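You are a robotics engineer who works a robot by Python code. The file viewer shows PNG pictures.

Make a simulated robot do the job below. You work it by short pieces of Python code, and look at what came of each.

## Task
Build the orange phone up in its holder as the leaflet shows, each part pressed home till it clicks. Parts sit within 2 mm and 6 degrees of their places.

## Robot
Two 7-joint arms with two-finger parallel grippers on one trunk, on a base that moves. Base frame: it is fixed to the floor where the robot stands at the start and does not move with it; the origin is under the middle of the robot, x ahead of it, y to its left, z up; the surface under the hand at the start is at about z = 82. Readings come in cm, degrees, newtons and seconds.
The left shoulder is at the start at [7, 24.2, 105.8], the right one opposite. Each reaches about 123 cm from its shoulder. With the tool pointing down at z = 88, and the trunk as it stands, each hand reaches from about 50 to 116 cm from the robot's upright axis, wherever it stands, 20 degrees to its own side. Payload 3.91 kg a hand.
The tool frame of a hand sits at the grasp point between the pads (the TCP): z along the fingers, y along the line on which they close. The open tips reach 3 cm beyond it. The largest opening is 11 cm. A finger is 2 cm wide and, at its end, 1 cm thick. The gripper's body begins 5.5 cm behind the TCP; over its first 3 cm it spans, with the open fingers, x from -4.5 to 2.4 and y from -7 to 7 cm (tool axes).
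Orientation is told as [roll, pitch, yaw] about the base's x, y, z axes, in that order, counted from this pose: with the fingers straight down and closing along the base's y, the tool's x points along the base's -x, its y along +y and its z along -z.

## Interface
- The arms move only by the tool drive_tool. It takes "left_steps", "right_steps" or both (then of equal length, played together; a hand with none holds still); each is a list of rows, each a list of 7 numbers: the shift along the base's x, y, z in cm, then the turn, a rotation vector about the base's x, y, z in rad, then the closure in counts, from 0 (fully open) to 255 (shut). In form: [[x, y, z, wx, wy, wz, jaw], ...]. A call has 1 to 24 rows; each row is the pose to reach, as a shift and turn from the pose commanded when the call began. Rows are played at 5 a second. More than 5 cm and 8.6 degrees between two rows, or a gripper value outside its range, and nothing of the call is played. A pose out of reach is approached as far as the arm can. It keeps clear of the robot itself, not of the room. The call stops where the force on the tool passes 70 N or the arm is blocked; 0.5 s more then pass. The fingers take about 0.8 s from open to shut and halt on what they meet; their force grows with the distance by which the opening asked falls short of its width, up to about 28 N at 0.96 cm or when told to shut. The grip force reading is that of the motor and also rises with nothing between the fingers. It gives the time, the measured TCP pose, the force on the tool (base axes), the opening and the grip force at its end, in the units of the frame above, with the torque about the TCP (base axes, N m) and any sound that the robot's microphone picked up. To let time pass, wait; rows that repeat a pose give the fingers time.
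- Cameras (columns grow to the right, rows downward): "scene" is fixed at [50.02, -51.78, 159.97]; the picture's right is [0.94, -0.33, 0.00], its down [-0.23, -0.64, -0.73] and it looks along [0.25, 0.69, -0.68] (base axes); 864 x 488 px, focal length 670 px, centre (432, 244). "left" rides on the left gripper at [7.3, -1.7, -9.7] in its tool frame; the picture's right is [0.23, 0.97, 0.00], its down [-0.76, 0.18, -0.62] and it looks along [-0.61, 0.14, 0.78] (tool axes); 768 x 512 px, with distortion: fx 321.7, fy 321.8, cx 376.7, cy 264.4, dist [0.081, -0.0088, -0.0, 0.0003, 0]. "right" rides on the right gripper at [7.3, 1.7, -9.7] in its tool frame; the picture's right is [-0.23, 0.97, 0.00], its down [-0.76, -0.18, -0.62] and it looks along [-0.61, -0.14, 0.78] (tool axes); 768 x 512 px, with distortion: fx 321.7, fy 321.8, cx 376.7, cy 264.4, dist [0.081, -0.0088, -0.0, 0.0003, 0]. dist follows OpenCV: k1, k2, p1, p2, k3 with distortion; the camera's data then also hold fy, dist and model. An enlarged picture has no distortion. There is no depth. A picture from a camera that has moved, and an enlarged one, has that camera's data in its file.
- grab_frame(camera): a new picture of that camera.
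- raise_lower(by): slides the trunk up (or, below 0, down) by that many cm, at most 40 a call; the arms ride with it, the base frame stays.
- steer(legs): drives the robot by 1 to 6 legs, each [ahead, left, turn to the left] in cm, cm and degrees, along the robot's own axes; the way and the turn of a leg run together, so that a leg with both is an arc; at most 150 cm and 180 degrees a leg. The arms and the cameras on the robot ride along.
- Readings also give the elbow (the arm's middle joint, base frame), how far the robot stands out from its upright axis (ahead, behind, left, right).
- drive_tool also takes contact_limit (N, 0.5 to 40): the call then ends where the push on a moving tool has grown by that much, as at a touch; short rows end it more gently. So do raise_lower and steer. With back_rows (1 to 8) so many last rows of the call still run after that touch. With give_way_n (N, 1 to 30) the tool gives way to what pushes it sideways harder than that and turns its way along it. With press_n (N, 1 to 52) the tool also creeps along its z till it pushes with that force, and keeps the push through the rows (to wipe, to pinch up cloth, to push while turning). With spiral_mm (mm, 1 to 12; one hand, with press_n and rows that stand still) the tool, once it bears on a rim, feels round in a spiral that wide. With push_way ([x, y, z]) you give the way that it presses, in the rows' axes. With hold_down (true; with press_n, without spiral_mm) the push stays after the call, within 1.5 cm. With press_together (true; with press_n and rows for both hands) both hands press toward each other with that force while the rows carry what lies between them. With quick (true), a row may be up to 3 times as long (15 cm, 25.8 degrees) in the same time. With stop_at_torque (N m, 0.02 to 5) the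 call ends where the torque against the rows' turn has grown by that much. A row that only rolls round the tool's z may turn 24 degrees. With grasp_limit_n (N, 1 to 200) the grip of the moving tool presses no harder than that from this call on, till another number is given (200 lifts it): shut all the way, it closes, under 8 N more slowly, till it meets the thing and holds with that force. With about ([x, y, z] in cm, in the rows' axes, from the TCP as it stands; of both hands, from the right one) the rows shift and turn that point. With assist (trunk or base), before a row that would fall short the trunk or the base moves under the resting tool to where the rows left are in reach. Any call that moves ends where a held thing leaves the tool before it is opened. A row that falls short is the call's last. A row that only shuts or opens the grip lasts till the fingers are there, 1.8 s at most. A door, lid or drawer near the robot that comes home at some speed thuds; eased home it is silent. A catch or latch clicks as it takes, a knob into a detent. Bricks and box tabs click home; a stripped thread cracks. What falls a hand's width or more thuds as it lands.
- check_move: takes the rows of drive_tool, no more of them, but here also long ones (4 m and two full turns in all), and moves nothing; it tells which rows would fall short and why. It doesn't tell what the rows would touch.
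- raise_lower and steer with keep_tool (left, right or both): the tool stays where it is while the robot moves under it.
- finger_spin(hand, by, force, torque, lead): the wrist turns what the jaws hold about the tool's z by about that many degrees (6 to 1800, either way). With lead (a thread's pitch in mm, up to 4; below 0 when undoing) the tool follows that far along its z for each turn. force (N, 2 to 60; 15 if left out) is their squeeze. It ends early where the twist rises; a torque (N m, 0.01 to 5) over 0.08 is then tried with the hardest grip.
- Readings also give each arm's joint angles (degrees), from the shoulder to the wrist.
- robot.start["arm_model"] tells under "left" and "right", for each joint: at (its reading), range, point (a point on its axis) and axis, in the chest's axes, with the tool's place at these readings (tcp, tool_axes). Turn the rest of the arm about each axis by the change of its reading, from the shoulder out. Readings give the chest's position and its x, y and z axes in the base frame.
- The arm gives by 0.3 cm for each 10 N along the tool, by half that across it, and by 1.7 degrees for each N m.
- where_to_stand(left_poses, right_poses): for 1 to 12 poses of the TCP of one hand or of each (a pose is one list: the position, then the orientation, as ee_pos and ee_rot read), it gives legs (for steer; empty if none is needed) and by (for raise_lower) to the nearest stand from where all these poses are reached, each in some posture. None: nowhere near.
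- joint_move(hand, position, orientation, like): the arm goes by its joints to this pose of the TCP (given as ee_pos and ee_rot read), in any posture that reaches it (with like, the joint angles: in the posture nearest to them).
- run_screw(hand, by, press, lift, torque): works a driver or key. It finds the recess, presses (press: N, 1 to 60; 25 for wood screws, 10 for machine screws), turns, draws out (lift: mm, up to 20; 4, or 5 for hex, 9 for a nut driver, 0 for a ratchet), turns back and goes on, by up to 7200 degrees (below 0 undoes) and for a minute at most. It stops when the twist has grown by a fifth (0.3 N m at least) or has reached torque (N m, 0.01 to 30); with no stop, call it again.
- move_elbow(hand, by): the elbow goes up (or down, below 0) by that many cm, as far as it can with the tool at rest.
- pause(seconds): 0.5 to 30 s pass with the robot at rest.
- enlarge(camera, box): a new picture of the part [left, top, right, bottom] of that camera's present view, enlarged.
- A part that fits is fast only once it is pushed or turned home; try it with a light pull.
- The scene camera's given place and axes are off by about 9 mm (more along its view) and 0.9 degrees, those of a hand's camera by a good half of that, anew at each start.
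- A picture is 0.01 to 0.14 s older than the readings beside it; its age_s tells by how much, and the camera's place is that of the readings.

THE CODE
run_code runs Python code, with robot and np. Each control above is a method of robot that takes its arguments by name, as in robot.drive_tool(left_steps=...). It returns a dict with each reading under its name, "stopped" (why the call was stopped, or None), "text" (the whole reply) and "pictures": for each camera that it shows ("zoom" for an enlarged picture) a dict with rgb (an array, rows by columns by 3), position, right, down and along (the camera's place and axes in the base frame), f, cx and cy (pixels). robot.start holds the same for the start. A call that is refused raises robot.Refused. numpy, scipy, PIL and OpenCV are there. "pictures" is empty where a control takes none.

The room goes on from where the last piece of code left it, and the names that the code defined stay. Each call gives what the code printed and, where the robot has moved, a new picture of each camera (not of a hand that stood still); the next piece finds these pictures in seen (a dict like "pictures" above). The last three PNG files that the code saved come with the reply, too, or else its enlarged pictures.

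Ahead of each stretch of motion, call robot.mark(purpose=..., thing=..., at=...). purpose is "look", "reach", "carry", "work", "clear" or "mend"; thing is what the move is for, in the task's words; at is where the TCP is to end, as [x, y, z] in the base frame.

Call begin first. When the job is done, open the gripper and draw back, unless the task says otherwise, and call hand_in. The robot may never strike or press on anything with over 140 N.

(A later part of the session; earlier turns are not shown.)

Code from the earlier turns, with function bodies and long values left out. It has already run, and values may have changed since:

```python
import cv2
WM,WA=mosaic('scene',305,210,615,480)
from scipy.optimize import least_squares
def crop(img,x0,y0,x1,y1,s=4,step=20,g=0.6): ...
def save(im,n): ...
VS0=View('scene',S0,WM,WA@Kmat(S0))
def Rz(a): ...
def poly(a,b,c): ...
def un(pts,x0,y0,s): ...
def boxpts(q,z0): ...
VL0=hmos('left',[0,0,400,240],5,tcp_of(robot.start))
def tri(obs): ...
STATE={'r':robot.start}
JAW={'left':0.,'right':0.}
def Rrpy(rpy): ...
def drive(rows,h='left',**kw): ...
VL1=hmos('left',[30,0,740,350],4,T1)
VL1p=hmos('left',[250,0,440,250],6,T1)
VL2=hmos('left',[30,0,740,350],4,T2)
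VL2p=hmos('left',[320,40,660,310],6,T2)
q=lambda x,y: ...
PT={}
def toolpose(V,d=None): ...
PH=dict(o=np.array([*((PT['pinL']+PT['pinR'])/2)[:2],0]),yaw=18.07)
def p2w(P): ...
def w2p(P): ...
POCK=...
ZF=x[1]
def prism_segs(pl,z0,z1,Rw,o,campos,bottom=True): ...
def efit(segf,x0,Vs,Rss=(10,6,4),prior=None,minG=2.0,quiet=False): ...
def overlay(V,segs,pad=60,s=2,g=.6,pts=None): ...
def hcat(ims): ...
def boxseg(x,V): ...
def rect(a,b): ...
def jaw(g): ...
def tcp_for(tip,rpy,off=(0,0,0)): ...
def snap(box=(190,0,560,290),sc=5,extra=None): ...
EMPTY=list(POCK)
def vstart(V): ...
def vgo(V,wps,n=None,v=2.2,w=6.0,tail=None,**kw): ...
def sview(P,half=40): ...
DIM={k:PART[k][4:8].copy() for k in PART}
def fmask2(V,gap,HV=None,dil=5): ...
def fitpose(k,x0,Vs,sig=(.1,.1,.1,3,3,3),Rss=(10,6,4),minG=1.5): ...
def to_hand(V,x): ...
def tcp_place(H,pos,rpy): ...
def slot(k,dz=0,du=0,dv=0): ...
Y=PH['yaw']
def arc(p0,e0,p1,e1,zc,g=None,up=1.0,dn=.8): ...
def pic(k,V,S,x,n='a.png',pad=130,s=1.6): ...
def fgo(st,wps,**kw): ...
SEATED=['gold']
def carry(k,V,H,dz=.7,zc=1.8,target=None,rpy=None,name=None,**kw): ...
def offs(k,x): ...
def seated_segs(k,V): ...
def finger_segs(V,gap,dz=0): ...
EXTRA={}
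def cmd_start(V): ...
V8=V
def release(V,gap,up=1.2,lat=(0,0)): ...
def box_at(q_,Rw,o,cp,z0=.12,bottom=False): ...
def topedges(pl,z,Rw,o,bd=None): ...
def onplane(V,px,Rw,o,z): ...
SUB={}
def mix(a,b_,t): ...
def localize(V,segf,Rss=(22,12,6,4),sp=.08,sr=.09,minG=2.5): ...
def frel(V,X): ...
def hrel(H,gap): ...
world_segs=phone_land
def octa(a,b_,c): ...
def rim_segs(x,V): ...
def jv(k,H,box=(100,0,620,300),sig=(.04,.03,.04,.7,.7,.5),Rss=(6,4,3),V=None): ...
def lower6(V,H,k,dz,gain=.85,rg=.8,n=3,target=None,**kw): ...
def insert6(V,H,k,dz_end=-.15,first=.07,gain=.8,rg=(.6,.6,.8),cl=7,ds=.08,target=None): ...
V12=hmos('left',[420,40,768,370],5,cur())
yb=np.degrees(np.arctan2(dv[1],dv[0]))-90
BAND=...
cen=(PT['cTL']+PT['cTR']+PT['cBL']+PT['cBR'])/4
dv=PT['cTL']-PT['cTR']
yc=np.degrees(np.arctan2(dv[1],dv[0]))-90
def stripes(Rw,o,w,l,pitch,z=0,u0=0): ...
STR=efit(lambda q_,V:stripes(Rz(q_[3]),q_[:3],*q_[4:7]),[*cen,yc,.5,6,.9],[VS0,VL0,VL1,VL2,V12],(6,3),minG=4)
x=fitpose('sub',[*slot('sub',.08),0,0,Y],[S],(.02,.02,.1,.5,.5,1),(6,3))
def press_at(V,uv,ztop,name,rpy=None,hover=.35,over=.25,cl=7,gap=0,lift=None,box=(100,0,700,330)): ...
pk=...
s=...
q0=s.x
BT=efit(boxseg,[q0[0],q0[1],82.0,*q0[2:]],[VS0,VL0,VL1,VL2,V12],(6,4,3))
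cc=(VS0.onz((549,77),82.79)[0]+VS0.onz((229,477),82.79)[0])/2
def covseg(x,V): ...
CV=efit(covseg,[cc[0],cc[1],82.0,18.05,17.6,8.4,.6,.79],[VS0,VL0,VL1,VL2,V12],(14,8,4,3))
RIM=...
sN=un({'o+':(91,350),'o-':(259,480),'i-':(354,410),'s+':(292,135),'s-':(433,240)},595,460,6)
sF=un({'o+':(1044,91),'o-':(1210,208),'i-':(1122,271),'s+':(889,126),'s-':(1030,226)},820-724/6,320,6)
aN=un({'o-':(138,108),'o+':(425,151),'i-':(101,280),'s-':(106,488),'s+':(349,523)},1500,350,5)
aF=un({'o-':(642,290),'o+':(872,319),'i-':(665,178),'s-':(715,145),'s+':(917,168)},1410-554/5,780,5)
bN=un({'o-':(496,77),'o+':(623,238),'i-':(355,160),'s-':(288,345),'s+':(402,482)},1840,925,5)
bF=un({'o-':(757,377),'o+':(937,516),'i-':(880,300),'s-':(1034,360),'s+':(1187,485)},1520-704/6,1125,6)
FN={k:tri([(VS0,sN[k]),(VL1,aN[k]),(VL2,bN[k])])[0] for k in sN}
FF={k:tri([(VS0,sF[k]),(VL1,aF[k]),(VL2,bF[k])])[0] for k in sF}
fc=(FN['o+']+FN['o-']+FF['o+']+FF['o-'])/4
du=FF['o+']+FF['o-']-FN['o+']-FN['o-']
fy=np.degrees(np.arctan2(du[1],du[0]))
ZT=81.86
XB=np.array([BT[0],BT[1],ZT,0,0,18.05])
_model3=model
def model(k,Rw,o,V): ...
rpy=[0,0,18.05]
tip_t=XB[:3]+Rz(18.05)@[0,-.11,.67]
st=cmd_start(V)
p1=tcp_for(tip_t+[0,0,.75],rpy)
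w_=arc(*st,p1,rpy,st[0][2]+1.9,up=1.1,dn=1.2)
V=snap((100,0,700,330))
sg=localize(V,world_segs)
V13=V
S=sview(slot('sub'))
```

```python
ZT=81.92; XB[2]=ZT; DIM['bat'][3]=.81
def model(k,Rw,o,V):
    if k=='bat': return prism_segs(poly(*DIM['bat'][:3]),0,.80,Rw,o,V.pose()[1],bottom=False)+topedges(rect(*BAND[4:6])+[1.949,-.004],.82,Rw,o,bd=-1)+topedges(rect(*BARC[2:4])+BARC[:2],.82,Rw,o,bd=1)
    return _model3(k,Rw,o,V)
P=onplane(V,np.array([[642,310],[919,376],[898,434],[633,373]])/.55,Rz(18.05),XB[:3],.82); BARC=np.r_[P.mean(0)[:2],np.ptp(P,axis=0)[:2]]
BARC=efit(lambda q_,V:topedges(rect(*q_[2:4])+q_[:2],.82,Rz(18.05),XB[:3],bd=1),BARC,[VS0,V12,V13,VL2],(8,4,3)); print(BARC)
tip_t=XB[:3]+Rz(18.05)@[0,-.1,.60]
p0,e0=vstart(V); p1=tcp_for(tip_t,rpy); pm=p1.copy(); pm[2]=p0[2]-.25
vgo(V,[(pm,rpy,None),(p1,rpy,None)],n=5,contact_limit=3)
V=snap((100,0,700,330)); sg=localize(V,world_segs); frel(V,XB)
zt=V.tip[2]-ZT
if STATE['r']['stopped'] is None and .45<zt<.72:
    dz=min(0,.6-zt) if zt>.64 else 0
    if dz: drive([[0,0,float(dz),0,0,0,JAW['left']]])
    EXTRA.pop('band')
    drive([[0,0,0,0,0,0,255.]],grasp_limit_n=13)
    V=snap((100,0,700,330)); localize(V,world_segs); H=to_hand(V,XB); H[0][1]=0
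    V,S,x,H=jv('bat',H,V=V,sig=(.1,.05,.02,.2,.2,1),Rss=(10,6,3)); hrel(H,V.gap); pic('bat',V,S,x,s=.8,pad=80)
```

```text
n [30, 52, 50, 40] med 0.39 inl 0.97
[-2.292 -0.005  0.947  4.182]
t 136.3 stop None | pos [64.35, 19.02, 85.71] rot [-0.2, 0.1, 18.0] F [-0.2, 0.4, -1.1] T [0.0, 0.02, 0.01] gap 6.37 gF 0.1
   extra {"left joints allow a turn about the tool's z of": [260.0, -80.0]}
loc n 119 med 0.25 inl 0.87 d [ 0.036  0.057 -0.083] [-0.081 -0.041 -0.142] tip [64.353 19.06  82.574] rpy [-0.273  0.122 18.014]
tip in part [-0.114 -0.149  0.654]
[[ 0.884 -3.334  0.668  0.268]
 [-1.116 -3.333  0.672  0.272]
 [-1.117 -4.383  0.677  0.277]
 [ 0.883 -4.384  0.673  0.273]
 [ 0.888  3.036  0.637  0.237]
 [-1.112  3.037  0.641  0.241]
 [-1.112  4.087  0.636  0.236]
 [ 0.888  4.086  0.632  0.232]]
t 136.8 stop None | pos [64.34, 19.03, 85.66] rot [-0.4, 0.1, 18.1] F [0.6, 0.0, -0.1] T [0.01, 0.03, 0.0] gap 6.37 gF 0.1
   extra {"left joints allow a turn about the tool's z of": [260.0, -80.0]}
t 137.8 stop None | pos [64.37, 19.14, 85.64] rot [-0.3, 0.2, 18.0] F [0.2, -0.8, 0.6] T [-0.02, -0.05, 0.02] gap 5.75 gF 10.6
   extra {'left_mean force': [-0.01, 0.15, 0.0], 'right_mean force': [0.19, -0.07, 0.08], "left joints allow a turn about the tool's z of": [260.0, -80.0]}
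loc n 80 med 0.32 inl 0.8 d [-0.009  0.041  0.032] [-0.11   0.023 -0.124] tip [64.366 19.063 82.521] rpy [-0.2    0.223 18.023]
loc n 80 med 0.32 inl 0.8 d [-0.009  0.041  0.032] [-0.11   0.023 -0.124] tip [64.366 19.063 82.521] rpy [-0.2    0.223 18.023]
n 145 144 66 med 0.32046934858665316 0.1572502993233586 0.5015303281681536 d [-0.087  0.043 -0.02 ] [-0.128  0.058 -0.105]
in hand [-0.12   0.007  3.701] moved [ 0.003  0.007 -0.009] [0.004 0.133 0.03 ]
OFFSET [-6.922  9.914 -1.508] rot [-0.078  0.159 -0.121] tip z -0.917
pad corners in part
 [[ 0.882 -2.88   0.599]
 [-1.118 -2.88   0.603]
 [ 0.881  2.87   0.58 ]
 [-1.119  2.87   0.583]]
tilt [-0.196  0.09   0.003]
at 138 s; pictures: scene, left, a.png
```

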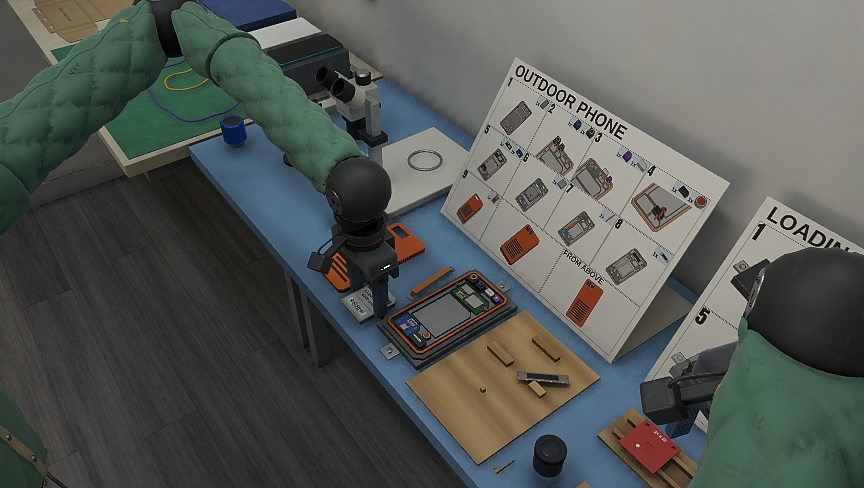

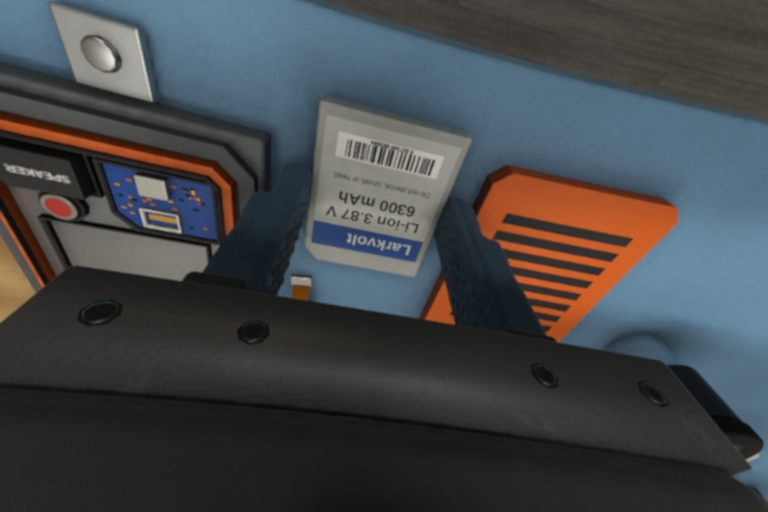

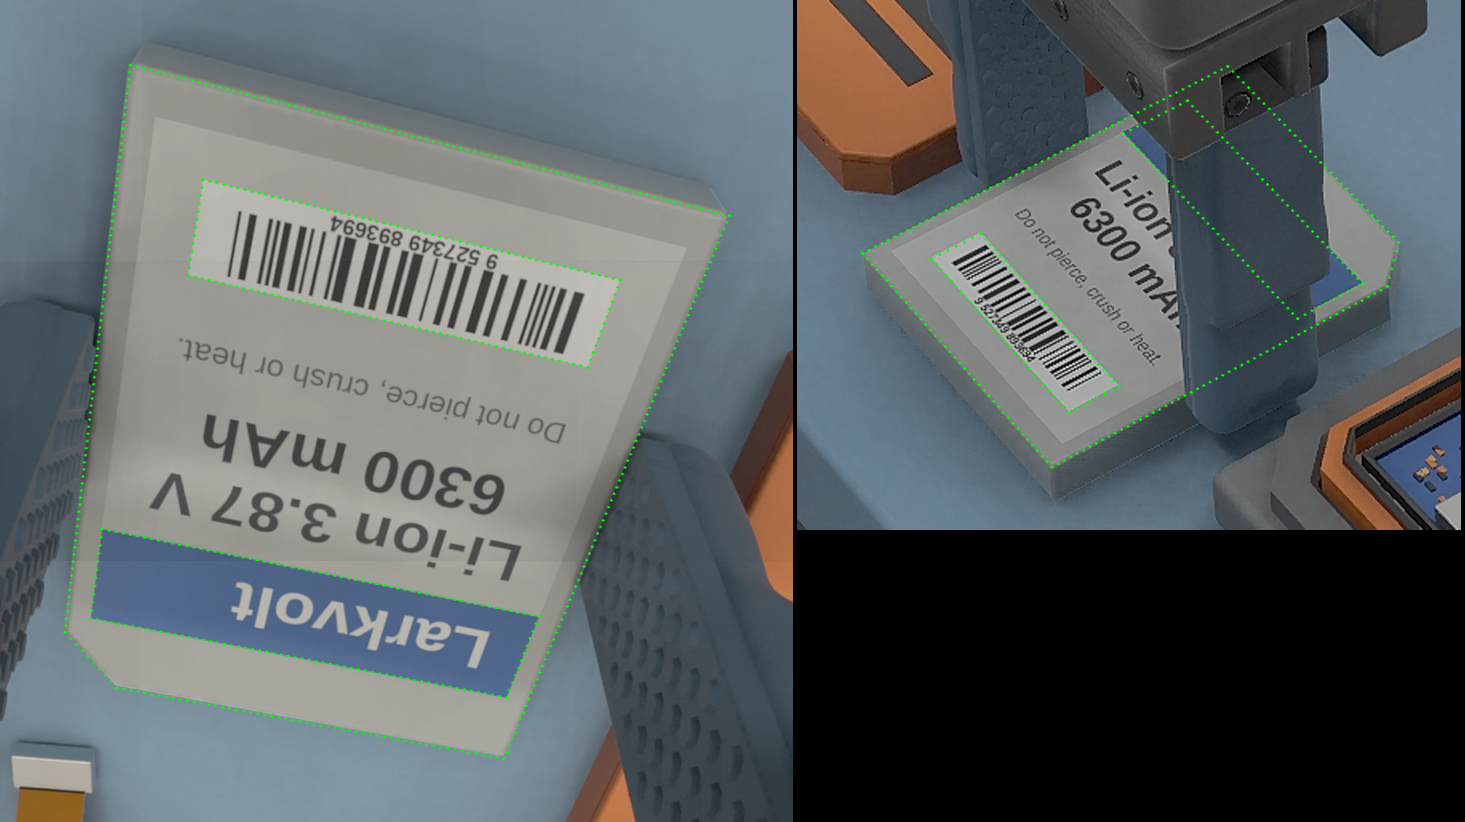

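```python
XF=np.array([fc[0],fc[1],ZT,0,0,fy]); DIM['flex']=np.array([10,1.1,.1,.85])
def flex_model(Rw,o,V,q_=None):
    L,pw,pl_,ph,sw,sl,sh=FQ if q_ is None else q_; out=[]
    for sg in (-1,1):
        e=topedges(rect(pl_,pw)+[sg*(L-pl_)/2,0],ph,Rw,o); out+=[e[1],e[3],e[0] if sg>0 else e[2]]
    e=topedges(rect(sl,sw),sh,Rw,o)
    for s_ in (e[1],e[3]): out+=[(mix(s_[0],s_[1],i/3),mix(s_[0],s_[1],(i+1)/3),None) for i in range(3)]
    return out+[e[0],e[2]]
xf=efit(lambda x,V:flex_model(Rz(x[2]),np.array([x[0],x[1],ZT]),V,x[3:]),[fc[0],fc[1],fy,10,1.09,.59,.21,.91,7.72,.82],[VS0,VL0,VL1,VL2,V13],(5,3)); print(xf); FQ=xf[3:]; XF=np.array([xf[0],xf[1],ZT,0,0,xf[2]])
EXTRA['flex']=lambda V:flex_model(Rz(XF[5]),XF[:3],V)
EXTRA['rim']=lambda V:rim_segs(RIM,V)
EXTRA['subS']=lambda V:topedges(rect(*SUB['usb'][2:4])+SUB['usb'][:2],SUB['usb'][4],Rz(Y),slot('sub'),bd=1)+box_at(SUB['sock'],Rz(Y),slot('sub'),V.pose()[1])
carry('bat',V,H,dz=.85,name='battery',zc=1.2,up=2.7,dn=.4)
SBt=(.03,.03,.03,.5,.5,.4)
V,S,x,H=jv('bat',H,sig=SBt,box=(100,0,700,330),Rss=(9,5,3))
if V.gap>5.6 and np.abs(offs('bat',x)[:2]).max()<.3:
    lower6(V,H,'bat',.37,n=3)
    V,S,x,H=jv('bat',H,sig=SBt,box=(100,0,700,330))
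pic('bat',V,S,x,s=.8,pad=80)
```

```text
n [61, 84, 92, 15, 22] med 0.18 inl 0.96
[     75.178      20.175      25.476      10.         35.258 1518847.133       0.185       0.922       7.717       0.819]
[-0.274  0.249 17.971] [-0.196  0.09  18.092] 11 every row is in reach
t 140.3 stop None | pos [74.15, 11.72, 87.98] rot [-0.3, 0.0, 18.1] F [1.3, 0.4, -0.9] T [0.0, 0.0, 0.0] gap 5.75 gF 10.6
   extra {"left joints allow a turn about the tool's z of": [250.0, -90.0]}
loc n 282 med 0.57 inl 0.72 d [-0.021 -0.03  -0.117] [-0.033 -0.037  0.042] tip [74.036 11.735 84.848] rpy [-0.274  0.045 17.892]
n 399 136 71 med 0.31921972261010423 0.16762489926180663 0.3621482742941606 d [-0.047 -0.047 -0.122] [-0.037 -0.024  0.038]
in hand [-0.12   0.011  3.702] moved [-0.     0.004  0.001] [-0.178  0.014 -0.031]
OFFSET [ 0.009 -0.06   0.799] rot [ 0.07  -0.039 -0.175] tip z 1.391
cmd [-0.023  0.046 -0.429] [-0.063  0.012  0.14 ]
t 141.4 stop None | pos [74.08, 11.88, 87.55] rot [-0.3, 0.0, 18.5] F [0.6, -0.7, -1.4] T [0.04, 0.01, 0.0] gap 5.75 gF 10.7
   extra {"left joints allow a turn about the tool's z of": [250.0, -90.0]}
loc n 274 med 0.65 inl 0.71 d [-0.012 -0.008 -0.194] [-0.016  0.009 -0.043] tip [74.001 11.839 84.458] rpy [-0.322  0.082 18.433]
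n 350 143 71 med 0.5605763409043377 0.14043698183448422 0.25709153324273293 d [-0.035 -0.038 -0.198] [-0.025  0.022 -0.052]
in hand [-0.121  0.011  3.704] moved [-0.001 -0.     0.003] [-0.019 -0.022  0.005]
OFFSET [0.009 0.052 0.403] rot [ 0.04  -0.037  0.364] tip z 0.998
at 141 s; pictures: scene, left, a.png
```

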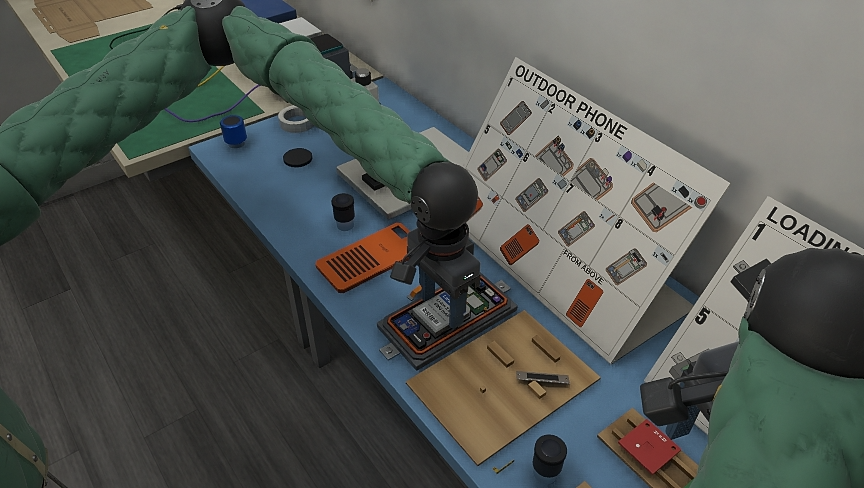

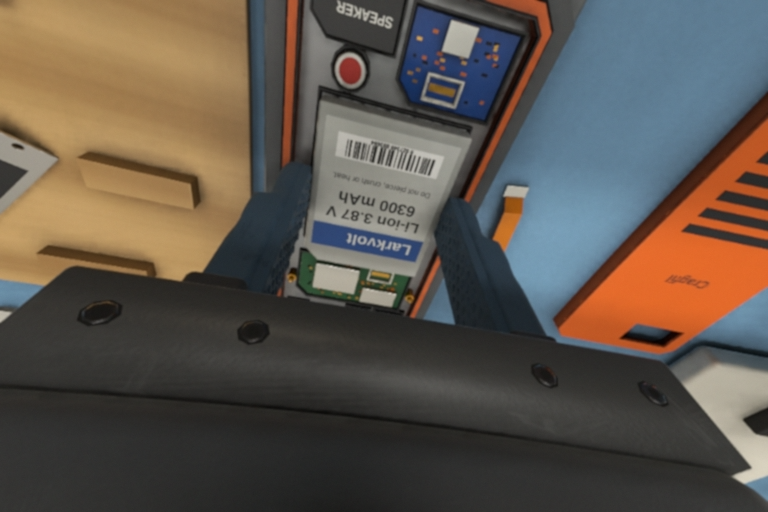

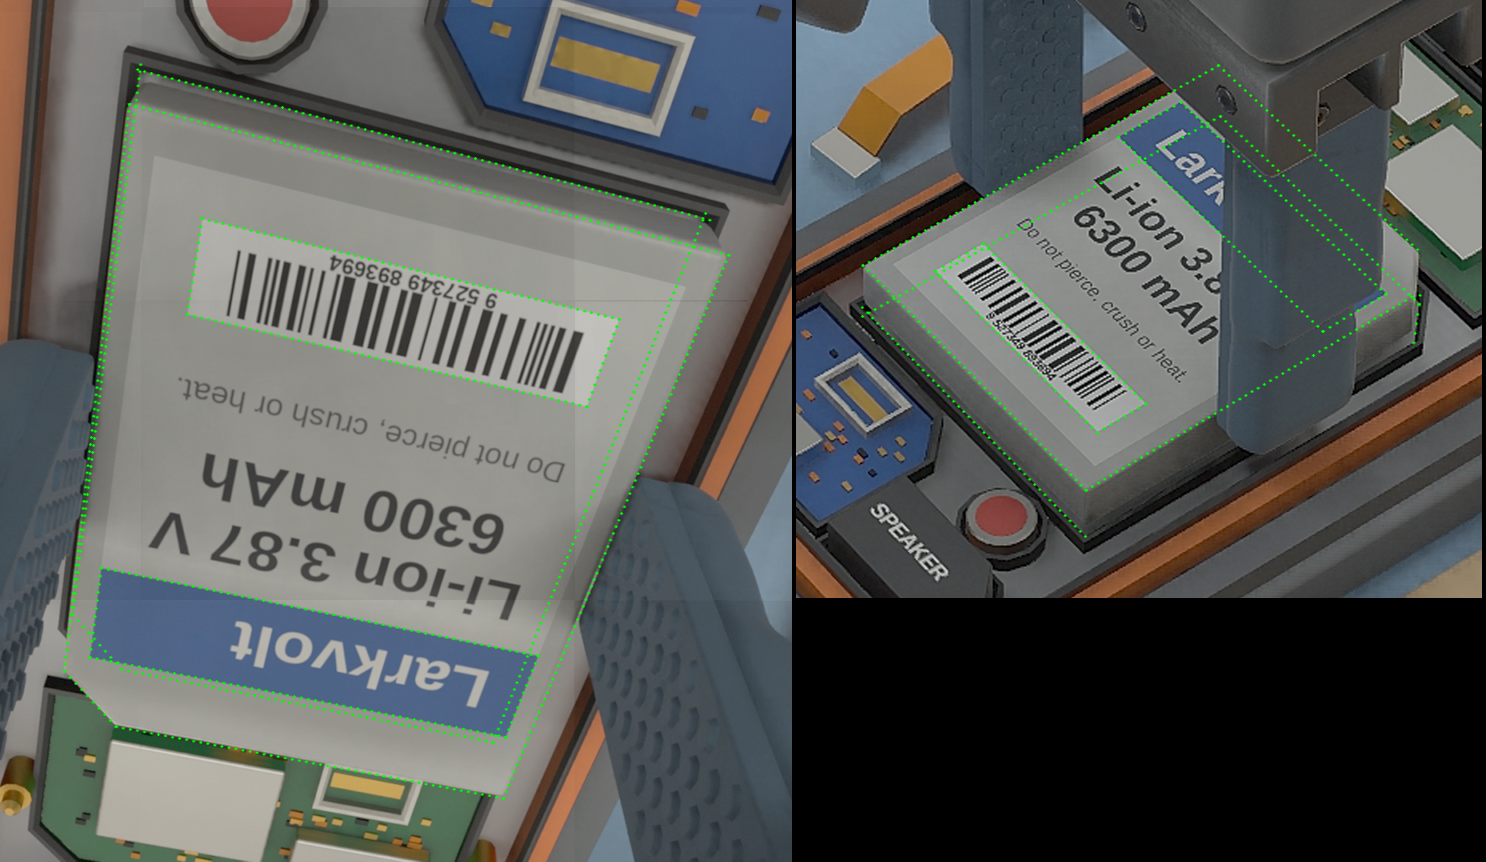

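```python
FQ=np.array([10,1.09,.59,.21,.92,7.717,.82])
V,S,x,H=jv('bat',H,sig=SBt,V=V)
robot.mark(purpose='work',thing='battery',at=tcp_place(H,slot('bat'),[0,0,Y])[0].tolist())
r=insert6(V,H,'bat',dz_end=-.2,first=.05,cl=9,rg=(.3,.3,.7))
V,S,x,H=jv('bat',H,sig=(.05,.04,.06,1.5,1.5,1),Rss=(9,5,3),box=(100,0,700,330)); pic('bat',V,S,x,s=.8,pad=80); V14=V
```

```text
loc n 287 med 0.57 inl 0.73 d [-0.019 -0.009 -0.195] [-0.016  0.01  -0.042] tip [74.001 11.839 84.458] rpy [-0.329  0.083 18.433]
n 358 143 71 med 0.4431529126456899 0.14546461462164673 0.29077962110986955 d [ 0.001 -0.038 -0.227] [-0.026  0.015 -0.056]
in hand [-0.12   0.011  3.703] moved [ 0.001  0.    -0.001] [ 0.001  0.01  -0.001]
OFFSET [0.008 0.049 0.403] rot [ 0.073 -0.039  0.335] tip z 0.997
lat [ 0.007 -0.037  0.   ] down -0.6030280242732686 [-0.024  0.004 -0.235]
t 143.3 stop None | pos [74.06, 11.86, 87.35] rot [-0.2, -0.1, 18.5] F [-0.6, 2.1, 4.2] T [0.01, 0.01, -0.02] gap 5.75 gF 11.0
   extra {"left joints allow a turn about the tool's z of": [250.0, -90.0], 'heard': 'snap'}
   !! heard: snap
loc n 303 med 0.81 inl 0.77 d [-0.064 -0.071 -0.128] [-0.023 -0.058  0.086] tip [74.025 11.796 84.144] rpy [-0.322  0.02  18.333]
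n 355 141 71 med 0.516816227879431 0.22985555083045098 0.5426546243917232 d [-0.012 -0.096 -0.158] [-0.033 -0.061  0.075]
in hand [-0.122  0.011  3.708] moved [-0.002  0.     0.005] [0.065 0.108 0.037]
OFFSET [0.018 0.002 0.089] rot [0.045 0.001 0.2  ] tip z 0.687
at 143 s; pictures: scene, left, a.png
```

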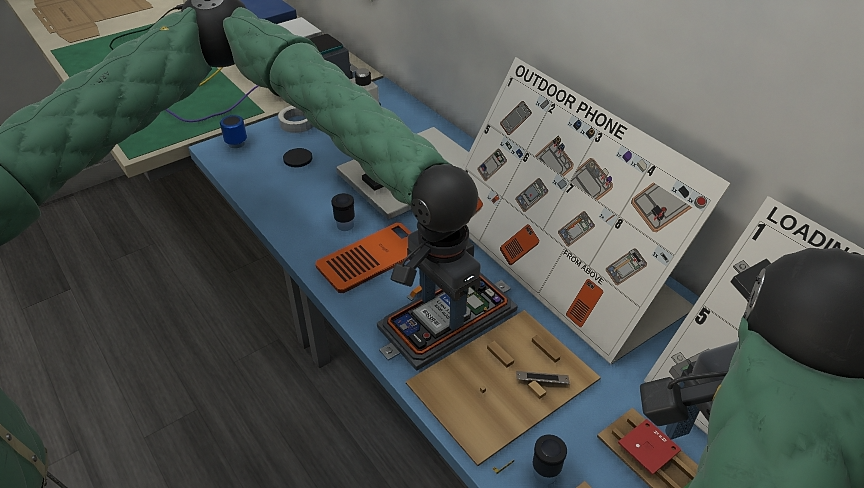

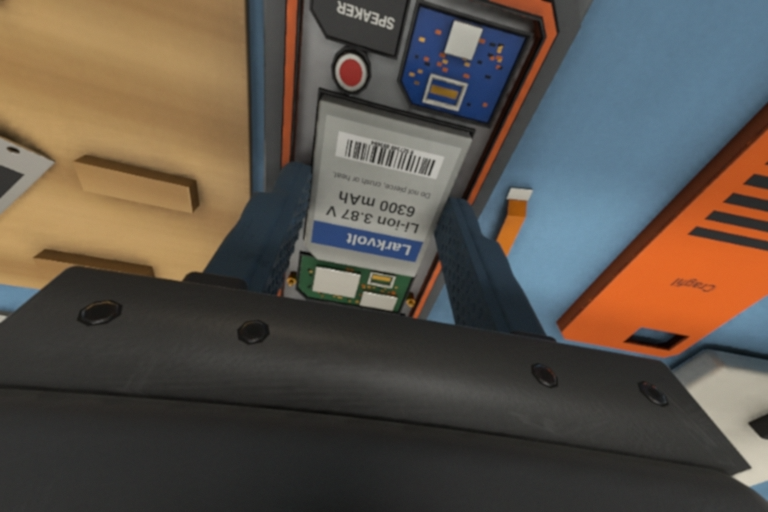

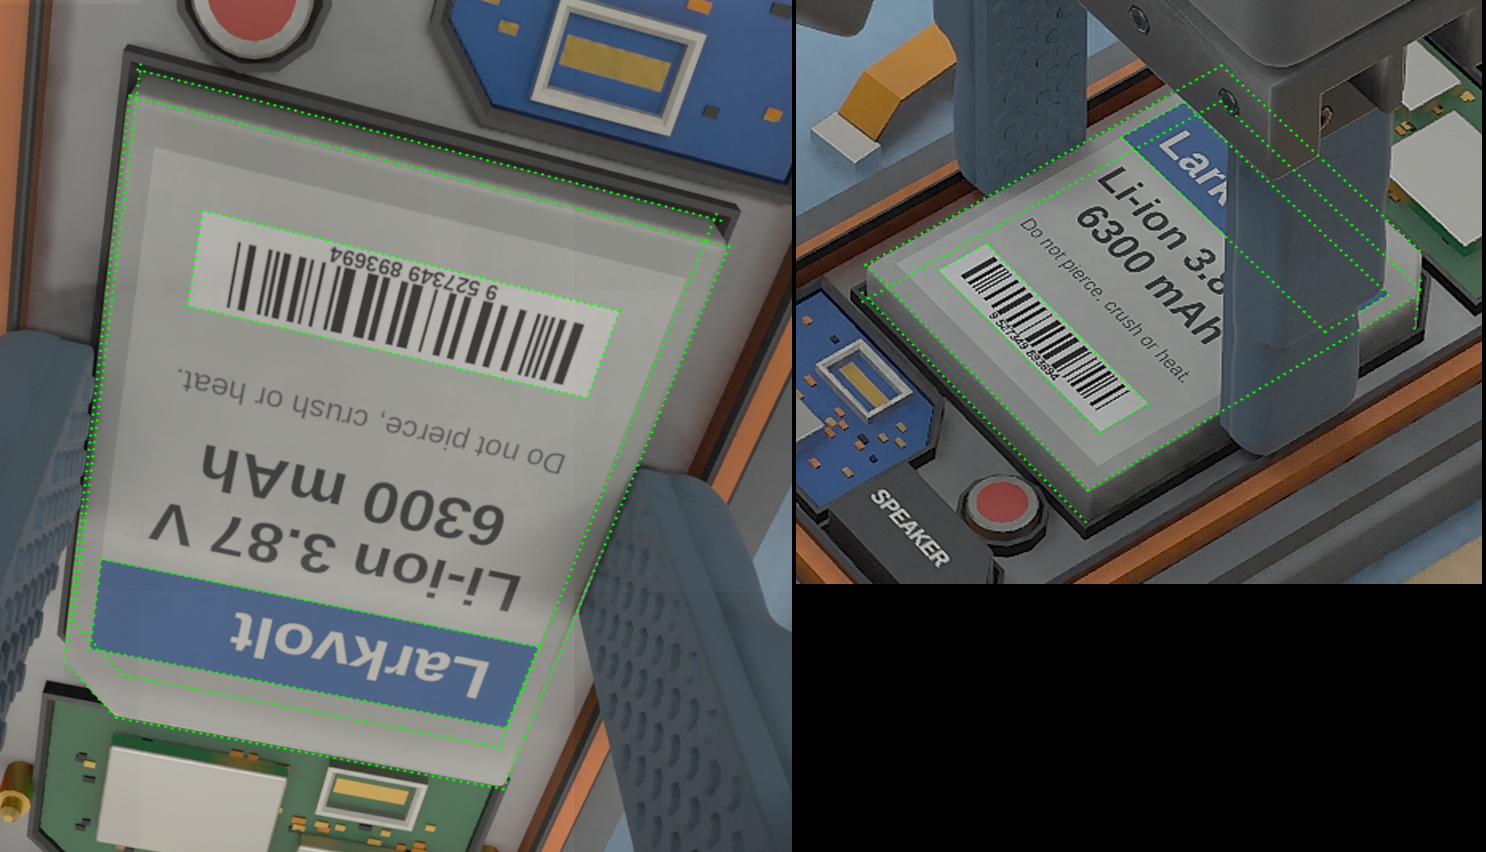

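```python
import inspect
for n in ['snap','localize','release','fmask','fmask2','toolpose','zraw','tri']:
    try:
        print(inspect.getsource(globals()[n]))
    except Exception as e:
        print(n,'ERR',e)
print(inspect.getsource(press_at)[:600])
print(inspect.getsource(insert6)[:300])
print(EMPTY,SEATED,list(EXTRA),DIM,POCK)
print([m for m in dir(V) if not m.startswith('_')])
a=robot.grab_frame(camera='left')['pictures']['left']['rgb']; b=robot.grab_frame(camera='scene')['pictures']['scene']['rgb']
save(a,'a.png'); save(b,'b.png')
```

```text
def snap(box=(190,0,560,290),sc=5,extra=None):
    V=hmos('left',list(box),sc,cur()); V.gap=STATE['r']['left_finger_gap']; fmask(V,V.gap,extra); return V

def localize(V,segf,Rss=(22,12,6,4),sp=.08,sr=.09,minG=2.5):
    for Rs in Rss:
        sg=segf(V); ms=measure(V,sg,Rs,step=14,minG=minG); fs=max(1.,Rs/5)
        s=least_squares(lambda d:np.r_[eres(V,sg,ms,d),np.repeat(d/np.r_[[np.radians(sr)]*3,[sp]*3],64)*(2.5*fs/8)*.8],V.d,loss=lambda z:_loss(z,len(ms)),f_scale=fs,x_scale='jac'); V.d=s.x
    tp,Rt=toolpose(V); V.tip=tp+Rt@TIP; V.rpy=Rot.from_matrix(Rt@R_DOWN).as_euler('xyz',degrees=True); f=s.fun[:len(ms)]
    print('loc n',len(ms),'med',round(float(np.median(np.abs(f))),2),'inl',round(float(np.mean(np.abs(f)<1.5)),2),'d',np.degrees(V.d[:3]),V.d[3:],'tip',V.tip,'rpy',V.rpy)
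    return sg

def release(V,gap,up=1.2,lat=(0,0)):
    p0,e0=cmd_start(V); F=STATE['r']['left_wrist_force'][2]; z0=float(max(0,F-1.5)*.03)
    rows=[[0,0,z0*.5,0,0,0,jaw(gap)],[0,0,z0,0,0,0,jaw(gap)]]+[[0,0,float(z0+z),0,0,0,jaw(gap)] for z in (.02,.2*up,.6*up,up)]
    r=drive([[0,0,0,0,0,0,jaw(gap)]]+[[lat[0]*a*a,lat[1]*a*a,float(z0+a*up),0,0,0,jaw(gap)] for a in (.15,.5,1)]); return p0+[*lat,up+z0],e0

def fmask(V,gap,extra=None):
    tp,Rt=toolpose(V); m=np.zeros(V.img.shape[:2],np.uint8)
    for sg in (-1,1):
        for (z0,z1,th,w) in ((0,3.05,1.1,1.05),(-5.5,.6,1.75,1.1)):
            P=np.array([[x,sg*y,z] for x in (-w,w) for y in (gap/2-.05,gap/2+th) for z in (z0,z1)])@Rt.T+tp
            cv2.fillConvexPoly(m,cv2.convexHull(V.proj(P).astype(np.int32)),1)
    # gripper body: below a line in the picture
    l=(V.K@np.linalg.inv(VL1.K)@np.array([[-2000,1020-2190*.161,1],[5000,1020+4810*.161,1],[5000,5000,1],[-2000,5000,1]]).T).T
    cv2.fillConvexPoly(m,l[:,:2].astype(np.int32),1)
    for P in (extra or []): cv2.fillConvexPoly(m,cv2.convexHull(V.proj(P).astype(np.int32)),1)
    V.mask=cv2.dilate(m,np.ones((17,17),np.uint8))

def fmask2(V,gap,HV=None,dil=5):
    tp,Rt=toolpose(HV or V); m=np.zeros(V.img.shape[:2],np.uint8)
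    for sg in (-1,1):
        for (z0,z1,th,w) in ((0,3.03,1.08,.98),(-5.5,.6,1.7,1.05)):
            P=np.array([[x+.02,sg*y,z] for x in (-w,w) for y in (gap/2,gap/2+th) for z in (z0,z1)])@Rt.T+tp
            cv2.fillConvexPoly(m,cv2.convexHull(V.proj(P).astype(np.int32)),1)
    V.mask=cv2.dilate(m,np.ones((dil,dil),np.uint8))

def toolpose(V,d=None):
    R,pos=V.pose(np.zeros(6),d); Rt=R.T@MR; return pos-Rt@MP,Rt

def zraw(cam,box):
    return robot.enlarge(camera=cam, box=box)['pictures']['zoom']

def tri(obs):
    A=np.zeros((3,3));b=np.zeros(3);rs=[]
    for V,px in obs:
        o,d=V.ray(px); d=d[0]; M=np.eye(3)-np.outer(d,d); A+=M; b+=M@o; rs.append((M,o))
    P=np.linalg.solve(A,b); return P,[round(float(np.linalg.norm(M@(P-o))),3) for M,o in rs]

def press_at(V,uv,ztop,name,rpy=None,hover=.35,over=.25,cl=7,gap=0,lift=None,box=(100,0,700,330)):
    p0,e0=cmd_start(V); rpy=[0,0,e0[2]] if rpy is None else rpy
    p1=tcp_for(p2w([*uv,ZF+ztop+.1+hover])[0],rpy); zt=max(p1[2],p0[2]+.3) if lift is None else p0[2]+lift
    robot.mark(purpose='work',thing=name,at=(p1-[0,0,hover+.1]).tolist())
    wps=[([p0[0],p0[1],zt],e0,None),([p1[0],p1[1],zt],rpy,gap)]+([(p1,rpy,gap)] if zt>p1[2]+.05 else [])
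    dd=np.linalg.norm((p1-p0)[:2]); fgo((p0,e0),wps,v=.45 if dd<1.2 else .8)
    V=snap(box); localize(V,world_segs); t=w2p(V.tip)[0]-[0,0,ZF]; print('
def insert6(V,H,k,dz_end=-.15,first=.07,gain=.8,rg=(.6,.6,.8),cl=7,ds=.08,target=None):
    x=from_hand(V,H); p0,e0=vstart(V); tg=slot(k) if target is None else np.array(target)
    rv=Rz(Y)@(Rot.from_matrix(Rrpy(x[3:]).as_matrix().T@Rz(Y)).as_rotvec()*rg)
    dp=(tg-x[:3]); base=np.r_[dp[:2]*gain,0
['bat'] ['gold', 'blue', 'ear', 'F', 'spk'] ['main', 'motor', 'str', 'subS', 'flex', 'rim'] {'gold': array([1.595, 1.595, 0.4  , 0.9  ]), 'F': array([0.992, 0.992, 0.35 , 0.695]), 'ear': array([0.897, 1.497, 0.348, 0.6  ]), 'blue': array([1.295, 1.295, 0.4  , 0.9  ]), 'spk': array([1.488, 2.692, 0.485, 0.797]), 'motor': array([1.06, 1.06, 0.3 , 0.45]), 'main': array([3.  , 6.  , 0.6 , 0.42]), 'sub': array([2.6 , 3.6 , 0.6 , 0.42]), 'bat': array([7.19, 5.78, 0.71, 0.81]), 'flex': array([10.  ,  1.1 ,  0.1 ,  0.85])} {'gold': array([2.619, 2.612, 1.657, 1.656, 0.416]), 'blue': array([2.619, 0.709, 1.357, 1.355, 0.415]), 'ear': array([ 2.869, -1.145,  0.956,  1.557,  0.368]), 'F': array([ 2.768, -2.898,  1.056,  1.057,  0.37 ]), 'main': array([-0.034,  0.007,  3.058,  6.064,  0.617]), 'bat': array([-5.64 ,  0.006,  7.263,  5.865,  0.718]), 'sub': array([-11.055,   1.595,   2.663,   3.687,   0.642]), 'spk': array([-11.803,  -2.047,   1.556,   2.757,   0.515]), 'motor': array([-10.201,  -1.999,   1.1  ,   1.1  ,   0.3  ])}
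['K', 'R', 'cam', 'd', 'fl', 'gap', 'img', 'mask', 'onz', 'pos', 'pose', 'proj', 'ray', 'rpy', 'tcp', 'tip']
at 143 s; pictures: a.png, b.png
```

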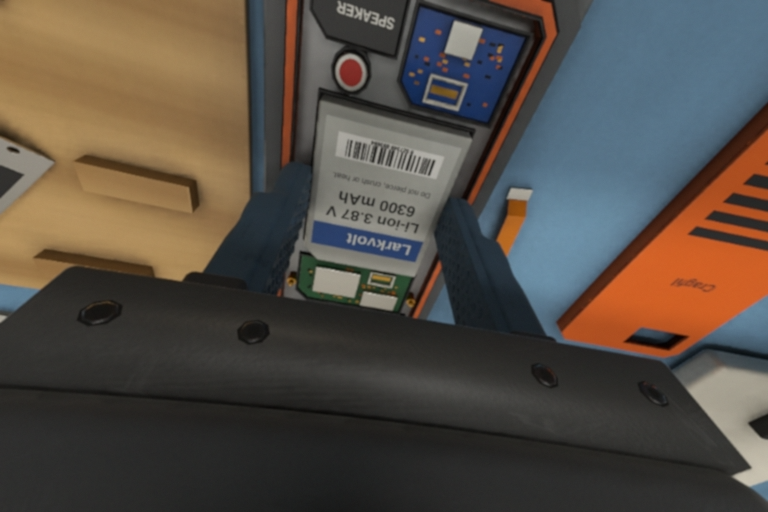

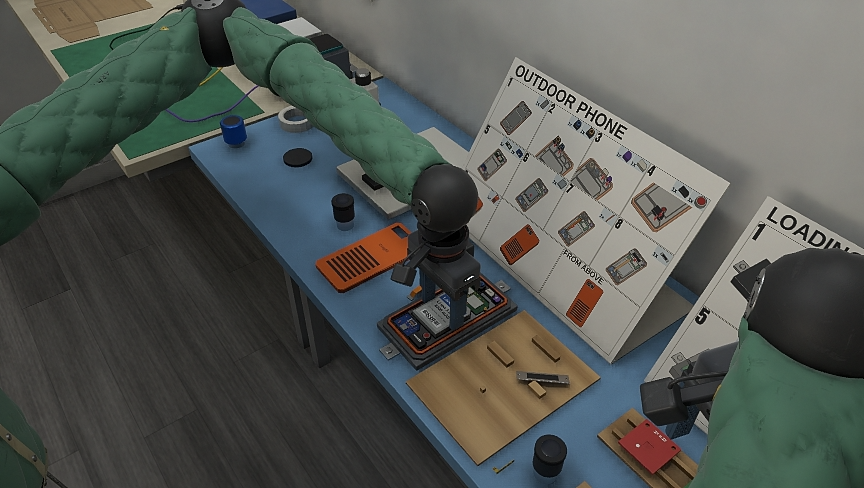

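```python
robot.mark(purpose='clear',thing='battery',at=(toolpose(V)[0]+[0,0,1.3]).tolist())
st=release(V,6.4)
EMPTY.remove('bat')
V=snap((100,0,700,330)); localize(V,world_segs)
S=sview(slot('bat')); fmask2(S,V.gap,V,5)
x=fitpose('bat',np.r_[slot('bat'),0,0,Y],[V,S],sig=(.05,.05,.2,1,1,1),Rss=(10,6,4,3))
print(offs('bat',x),x[3:])
pic('bat',V,S,x,s=.8)
```

```text
t 145.6 stop None | pos [74.14, 11.71, 88.29] rot [-0.2, 0.0, 18.4] F [-0.5, 0.4, -0.4] T [0.01, 0.01, 0.01] gap 6.24 gF 0.0
   extra {"left joints allow a turn about the tool's z of": [250.0, -90.0]}
loc n 306 med 0.78 inl 0.75 d [ 0.017 -0.131 -0.118] [-0.251  0.098 -0.095] tip [74.107 11.763 85.162] rpy [-0.13   0.001 18.327]
  n [152, 81] med 0.31 inl 0.86
[ 0.021 -0.004  0.084] [ 0.072 -0.006 18.278]
at 146 s; pictures: scene, left, a.png
```

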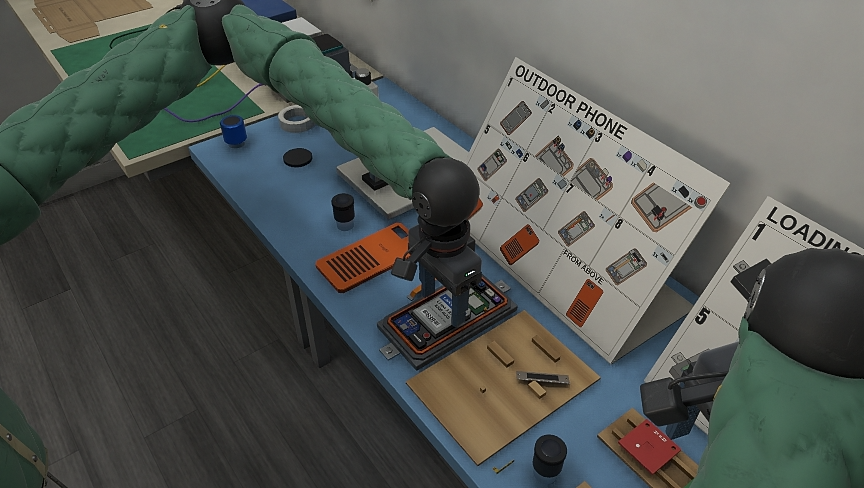

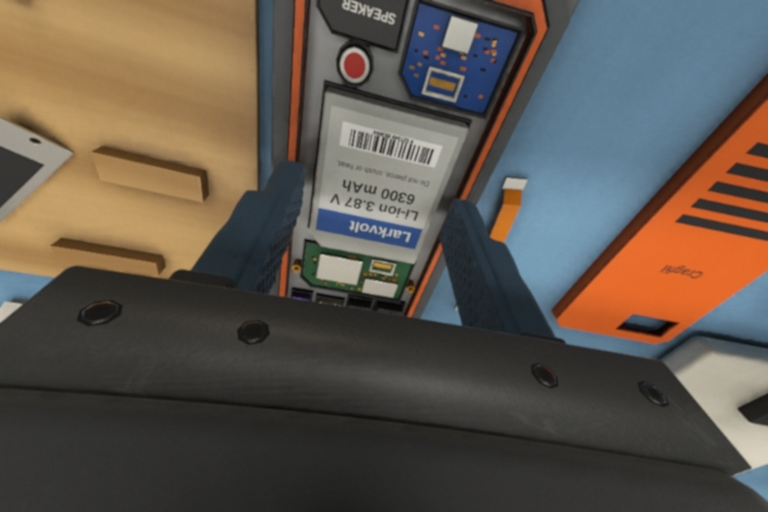

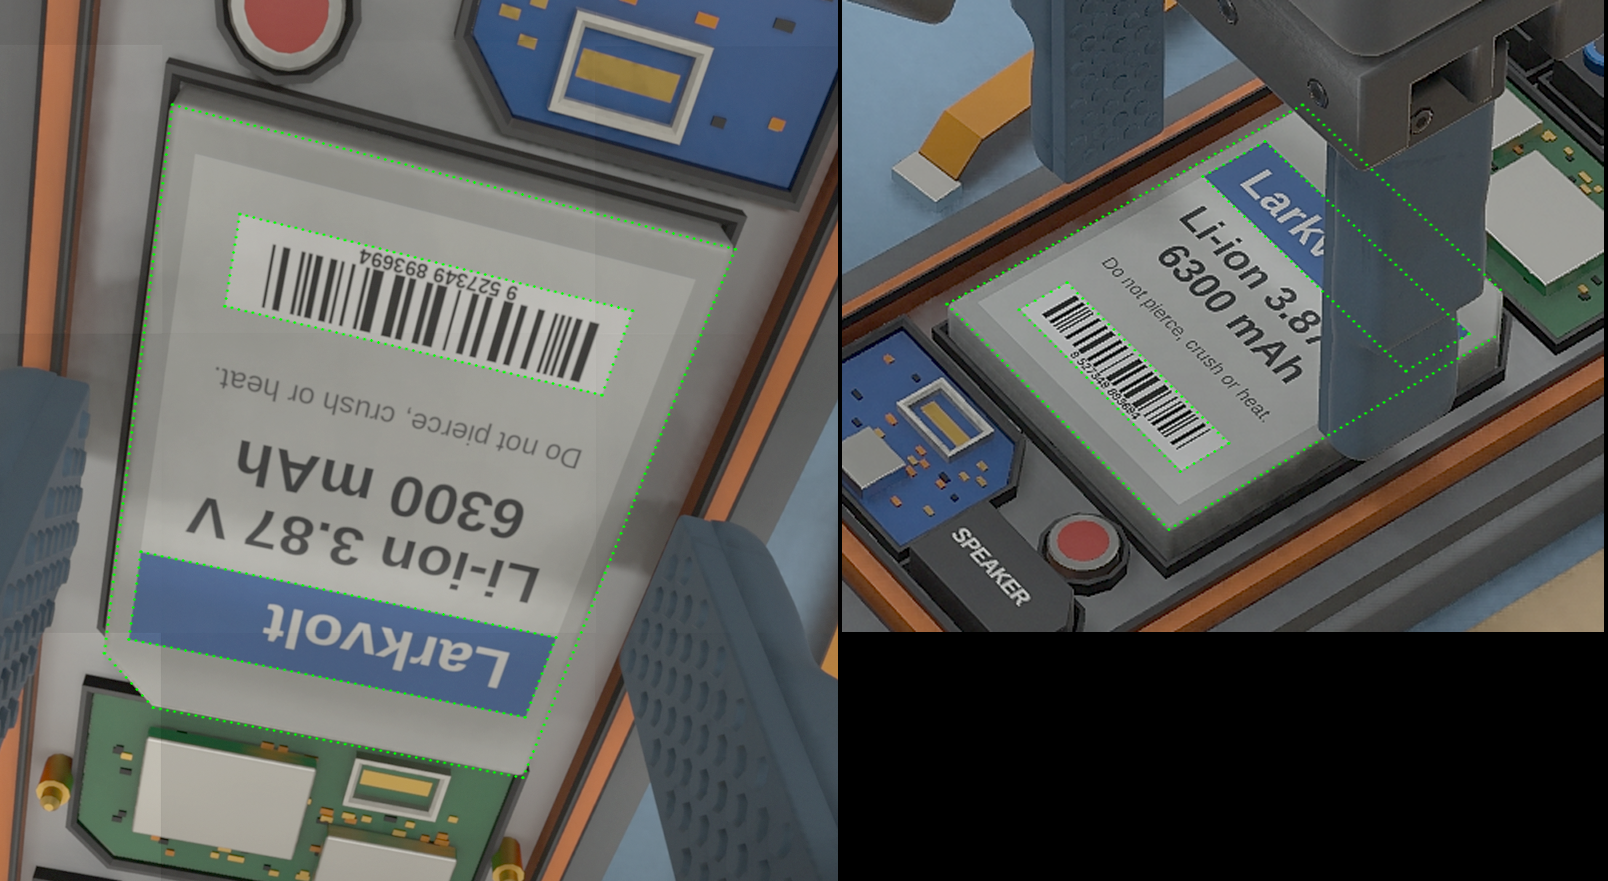

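```python
xb0=x.copy()
EXTRA['bat']=lambda V:model('bat',Rrpy(xb0[3:]).as_matrix(),xb0[:3],V)
V=snap((100,0,700,330)); localize(V,world_segs)
V,r=press_at(V,(-5.64,0),0.82,'battery',hover=.3,over=.3,cl=9,gap=2.3,lift=-.05)
if r: print(r['text'])
S=sview(slot('bat')); fmask2(S,V.gap,V,5)
x=fitpose('bat',np.r_[slot('bat'),0,0,Y],[V,S],sig=(.05,.05,.2,1,1,1),Rss=(10,6,4,3))
print(offs('bat',x),x[3:])
pic('bat',V,S,x,s=.8)
```

```text
loc n 445 med 0.57 inl 0.74 d [ 0.029 -0.123 -0.109] [-0.248  0.095 -0.095] tip [74.108 11.764 85.161] rpy [-0.116  0.004 18.336]
t 146.6 stop None | pos [74.09, 11.9, 87.82] rot [-0.2, -0.2, 18.3] F [0.9, 0.5, -0.5] T [-0.03, 0.02, -0.01] gap 4.67 gF 0.1
   extra {"left joints allow a turn about the tool's z of": [250.0, -90.0]}
loc n 375 med 0.82 inl 0.71 d [-0.136  0.056 -0.264] [-0.022 -0.145  0.017] tip [74.035 11.856 84.646] rpy [-0.433 -0.005 18.241]
tip in phone [-5.696  0.048  1.193]
t 149.4 stop None | pos [73.94, 11.67, 87.46] rot [-0.1, -0.2, 18.3] F [-0.8, -1.1, 8.4] T [0.01, 0.14, 0.01] gap 2.26 gF 0.2
   extra {"left joints allow a turn about the tool's z of": [250.0, -90.0]}
loc n 407 med 0.8 inl 0.75 d [-0.096 -0.064 -0.111] [-0.029  0.217 -0.002] tip [74.072 11.77  84.355] rpy [-0.202 -0.253 18.283]
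tip in phone [-5.688 -0.046  0.902]
time_s: 149.4
left_ee_pos: [73.94, 11.67, 87.46]
left_ee_rot: [-0.1, -0.2, 18.3]
left_wrist_force: [-0.8, -1.1, 8.4]
left_ft_torque: [0.01, 0.14, 0.01]
left_finger_gap: 2.26
left_finger_force: 0.2
left_joint angles: [103.8, 39.5, -104.1, 108.0, 97.8, -81.4, 85.2]
left_elbow: [49.89, 55.82, 113.91]
right_ee_pos: [82.04, -33.95, 110.28]
right_ee_rot: [0.0, 0.1, 0.0]
right_wrist_force: [-0.1, 0.0, 0.4]
right_ft_torque: [0.02, -0.03, 0.03]
right_finger_gap: 10.98
right_finger_force: 0.0
right_joint angles: [94.3, 47.8, -67.6, 90.0, -87.2, 115.2, -136.7]
right_elbow: [45.6, -62.09, 108.63]
left joints allow a turn about the tool's z of: [250.0, -90.0]
trunk travel left (down, up): [-48.7, 45.3]
robot x, y, heading: [-0.2, 0.07, -0.1]
stands out: [88.8, 27.0, 64.4, 71.7]
chest position: [1.0, -0.08, 104.08]
chest axes: [[1.0, 0.0, -0.0097], [0.0, 1.0, 0.0012], [0.0097, -0.0012, 1.0]]
  n [91, 83] med 0.3 inl 0.87
[ 0.019 -0.019  0.089] [-0.321 -0.003 18.076]
at 149 s; pictures: scene, left, a.png
```

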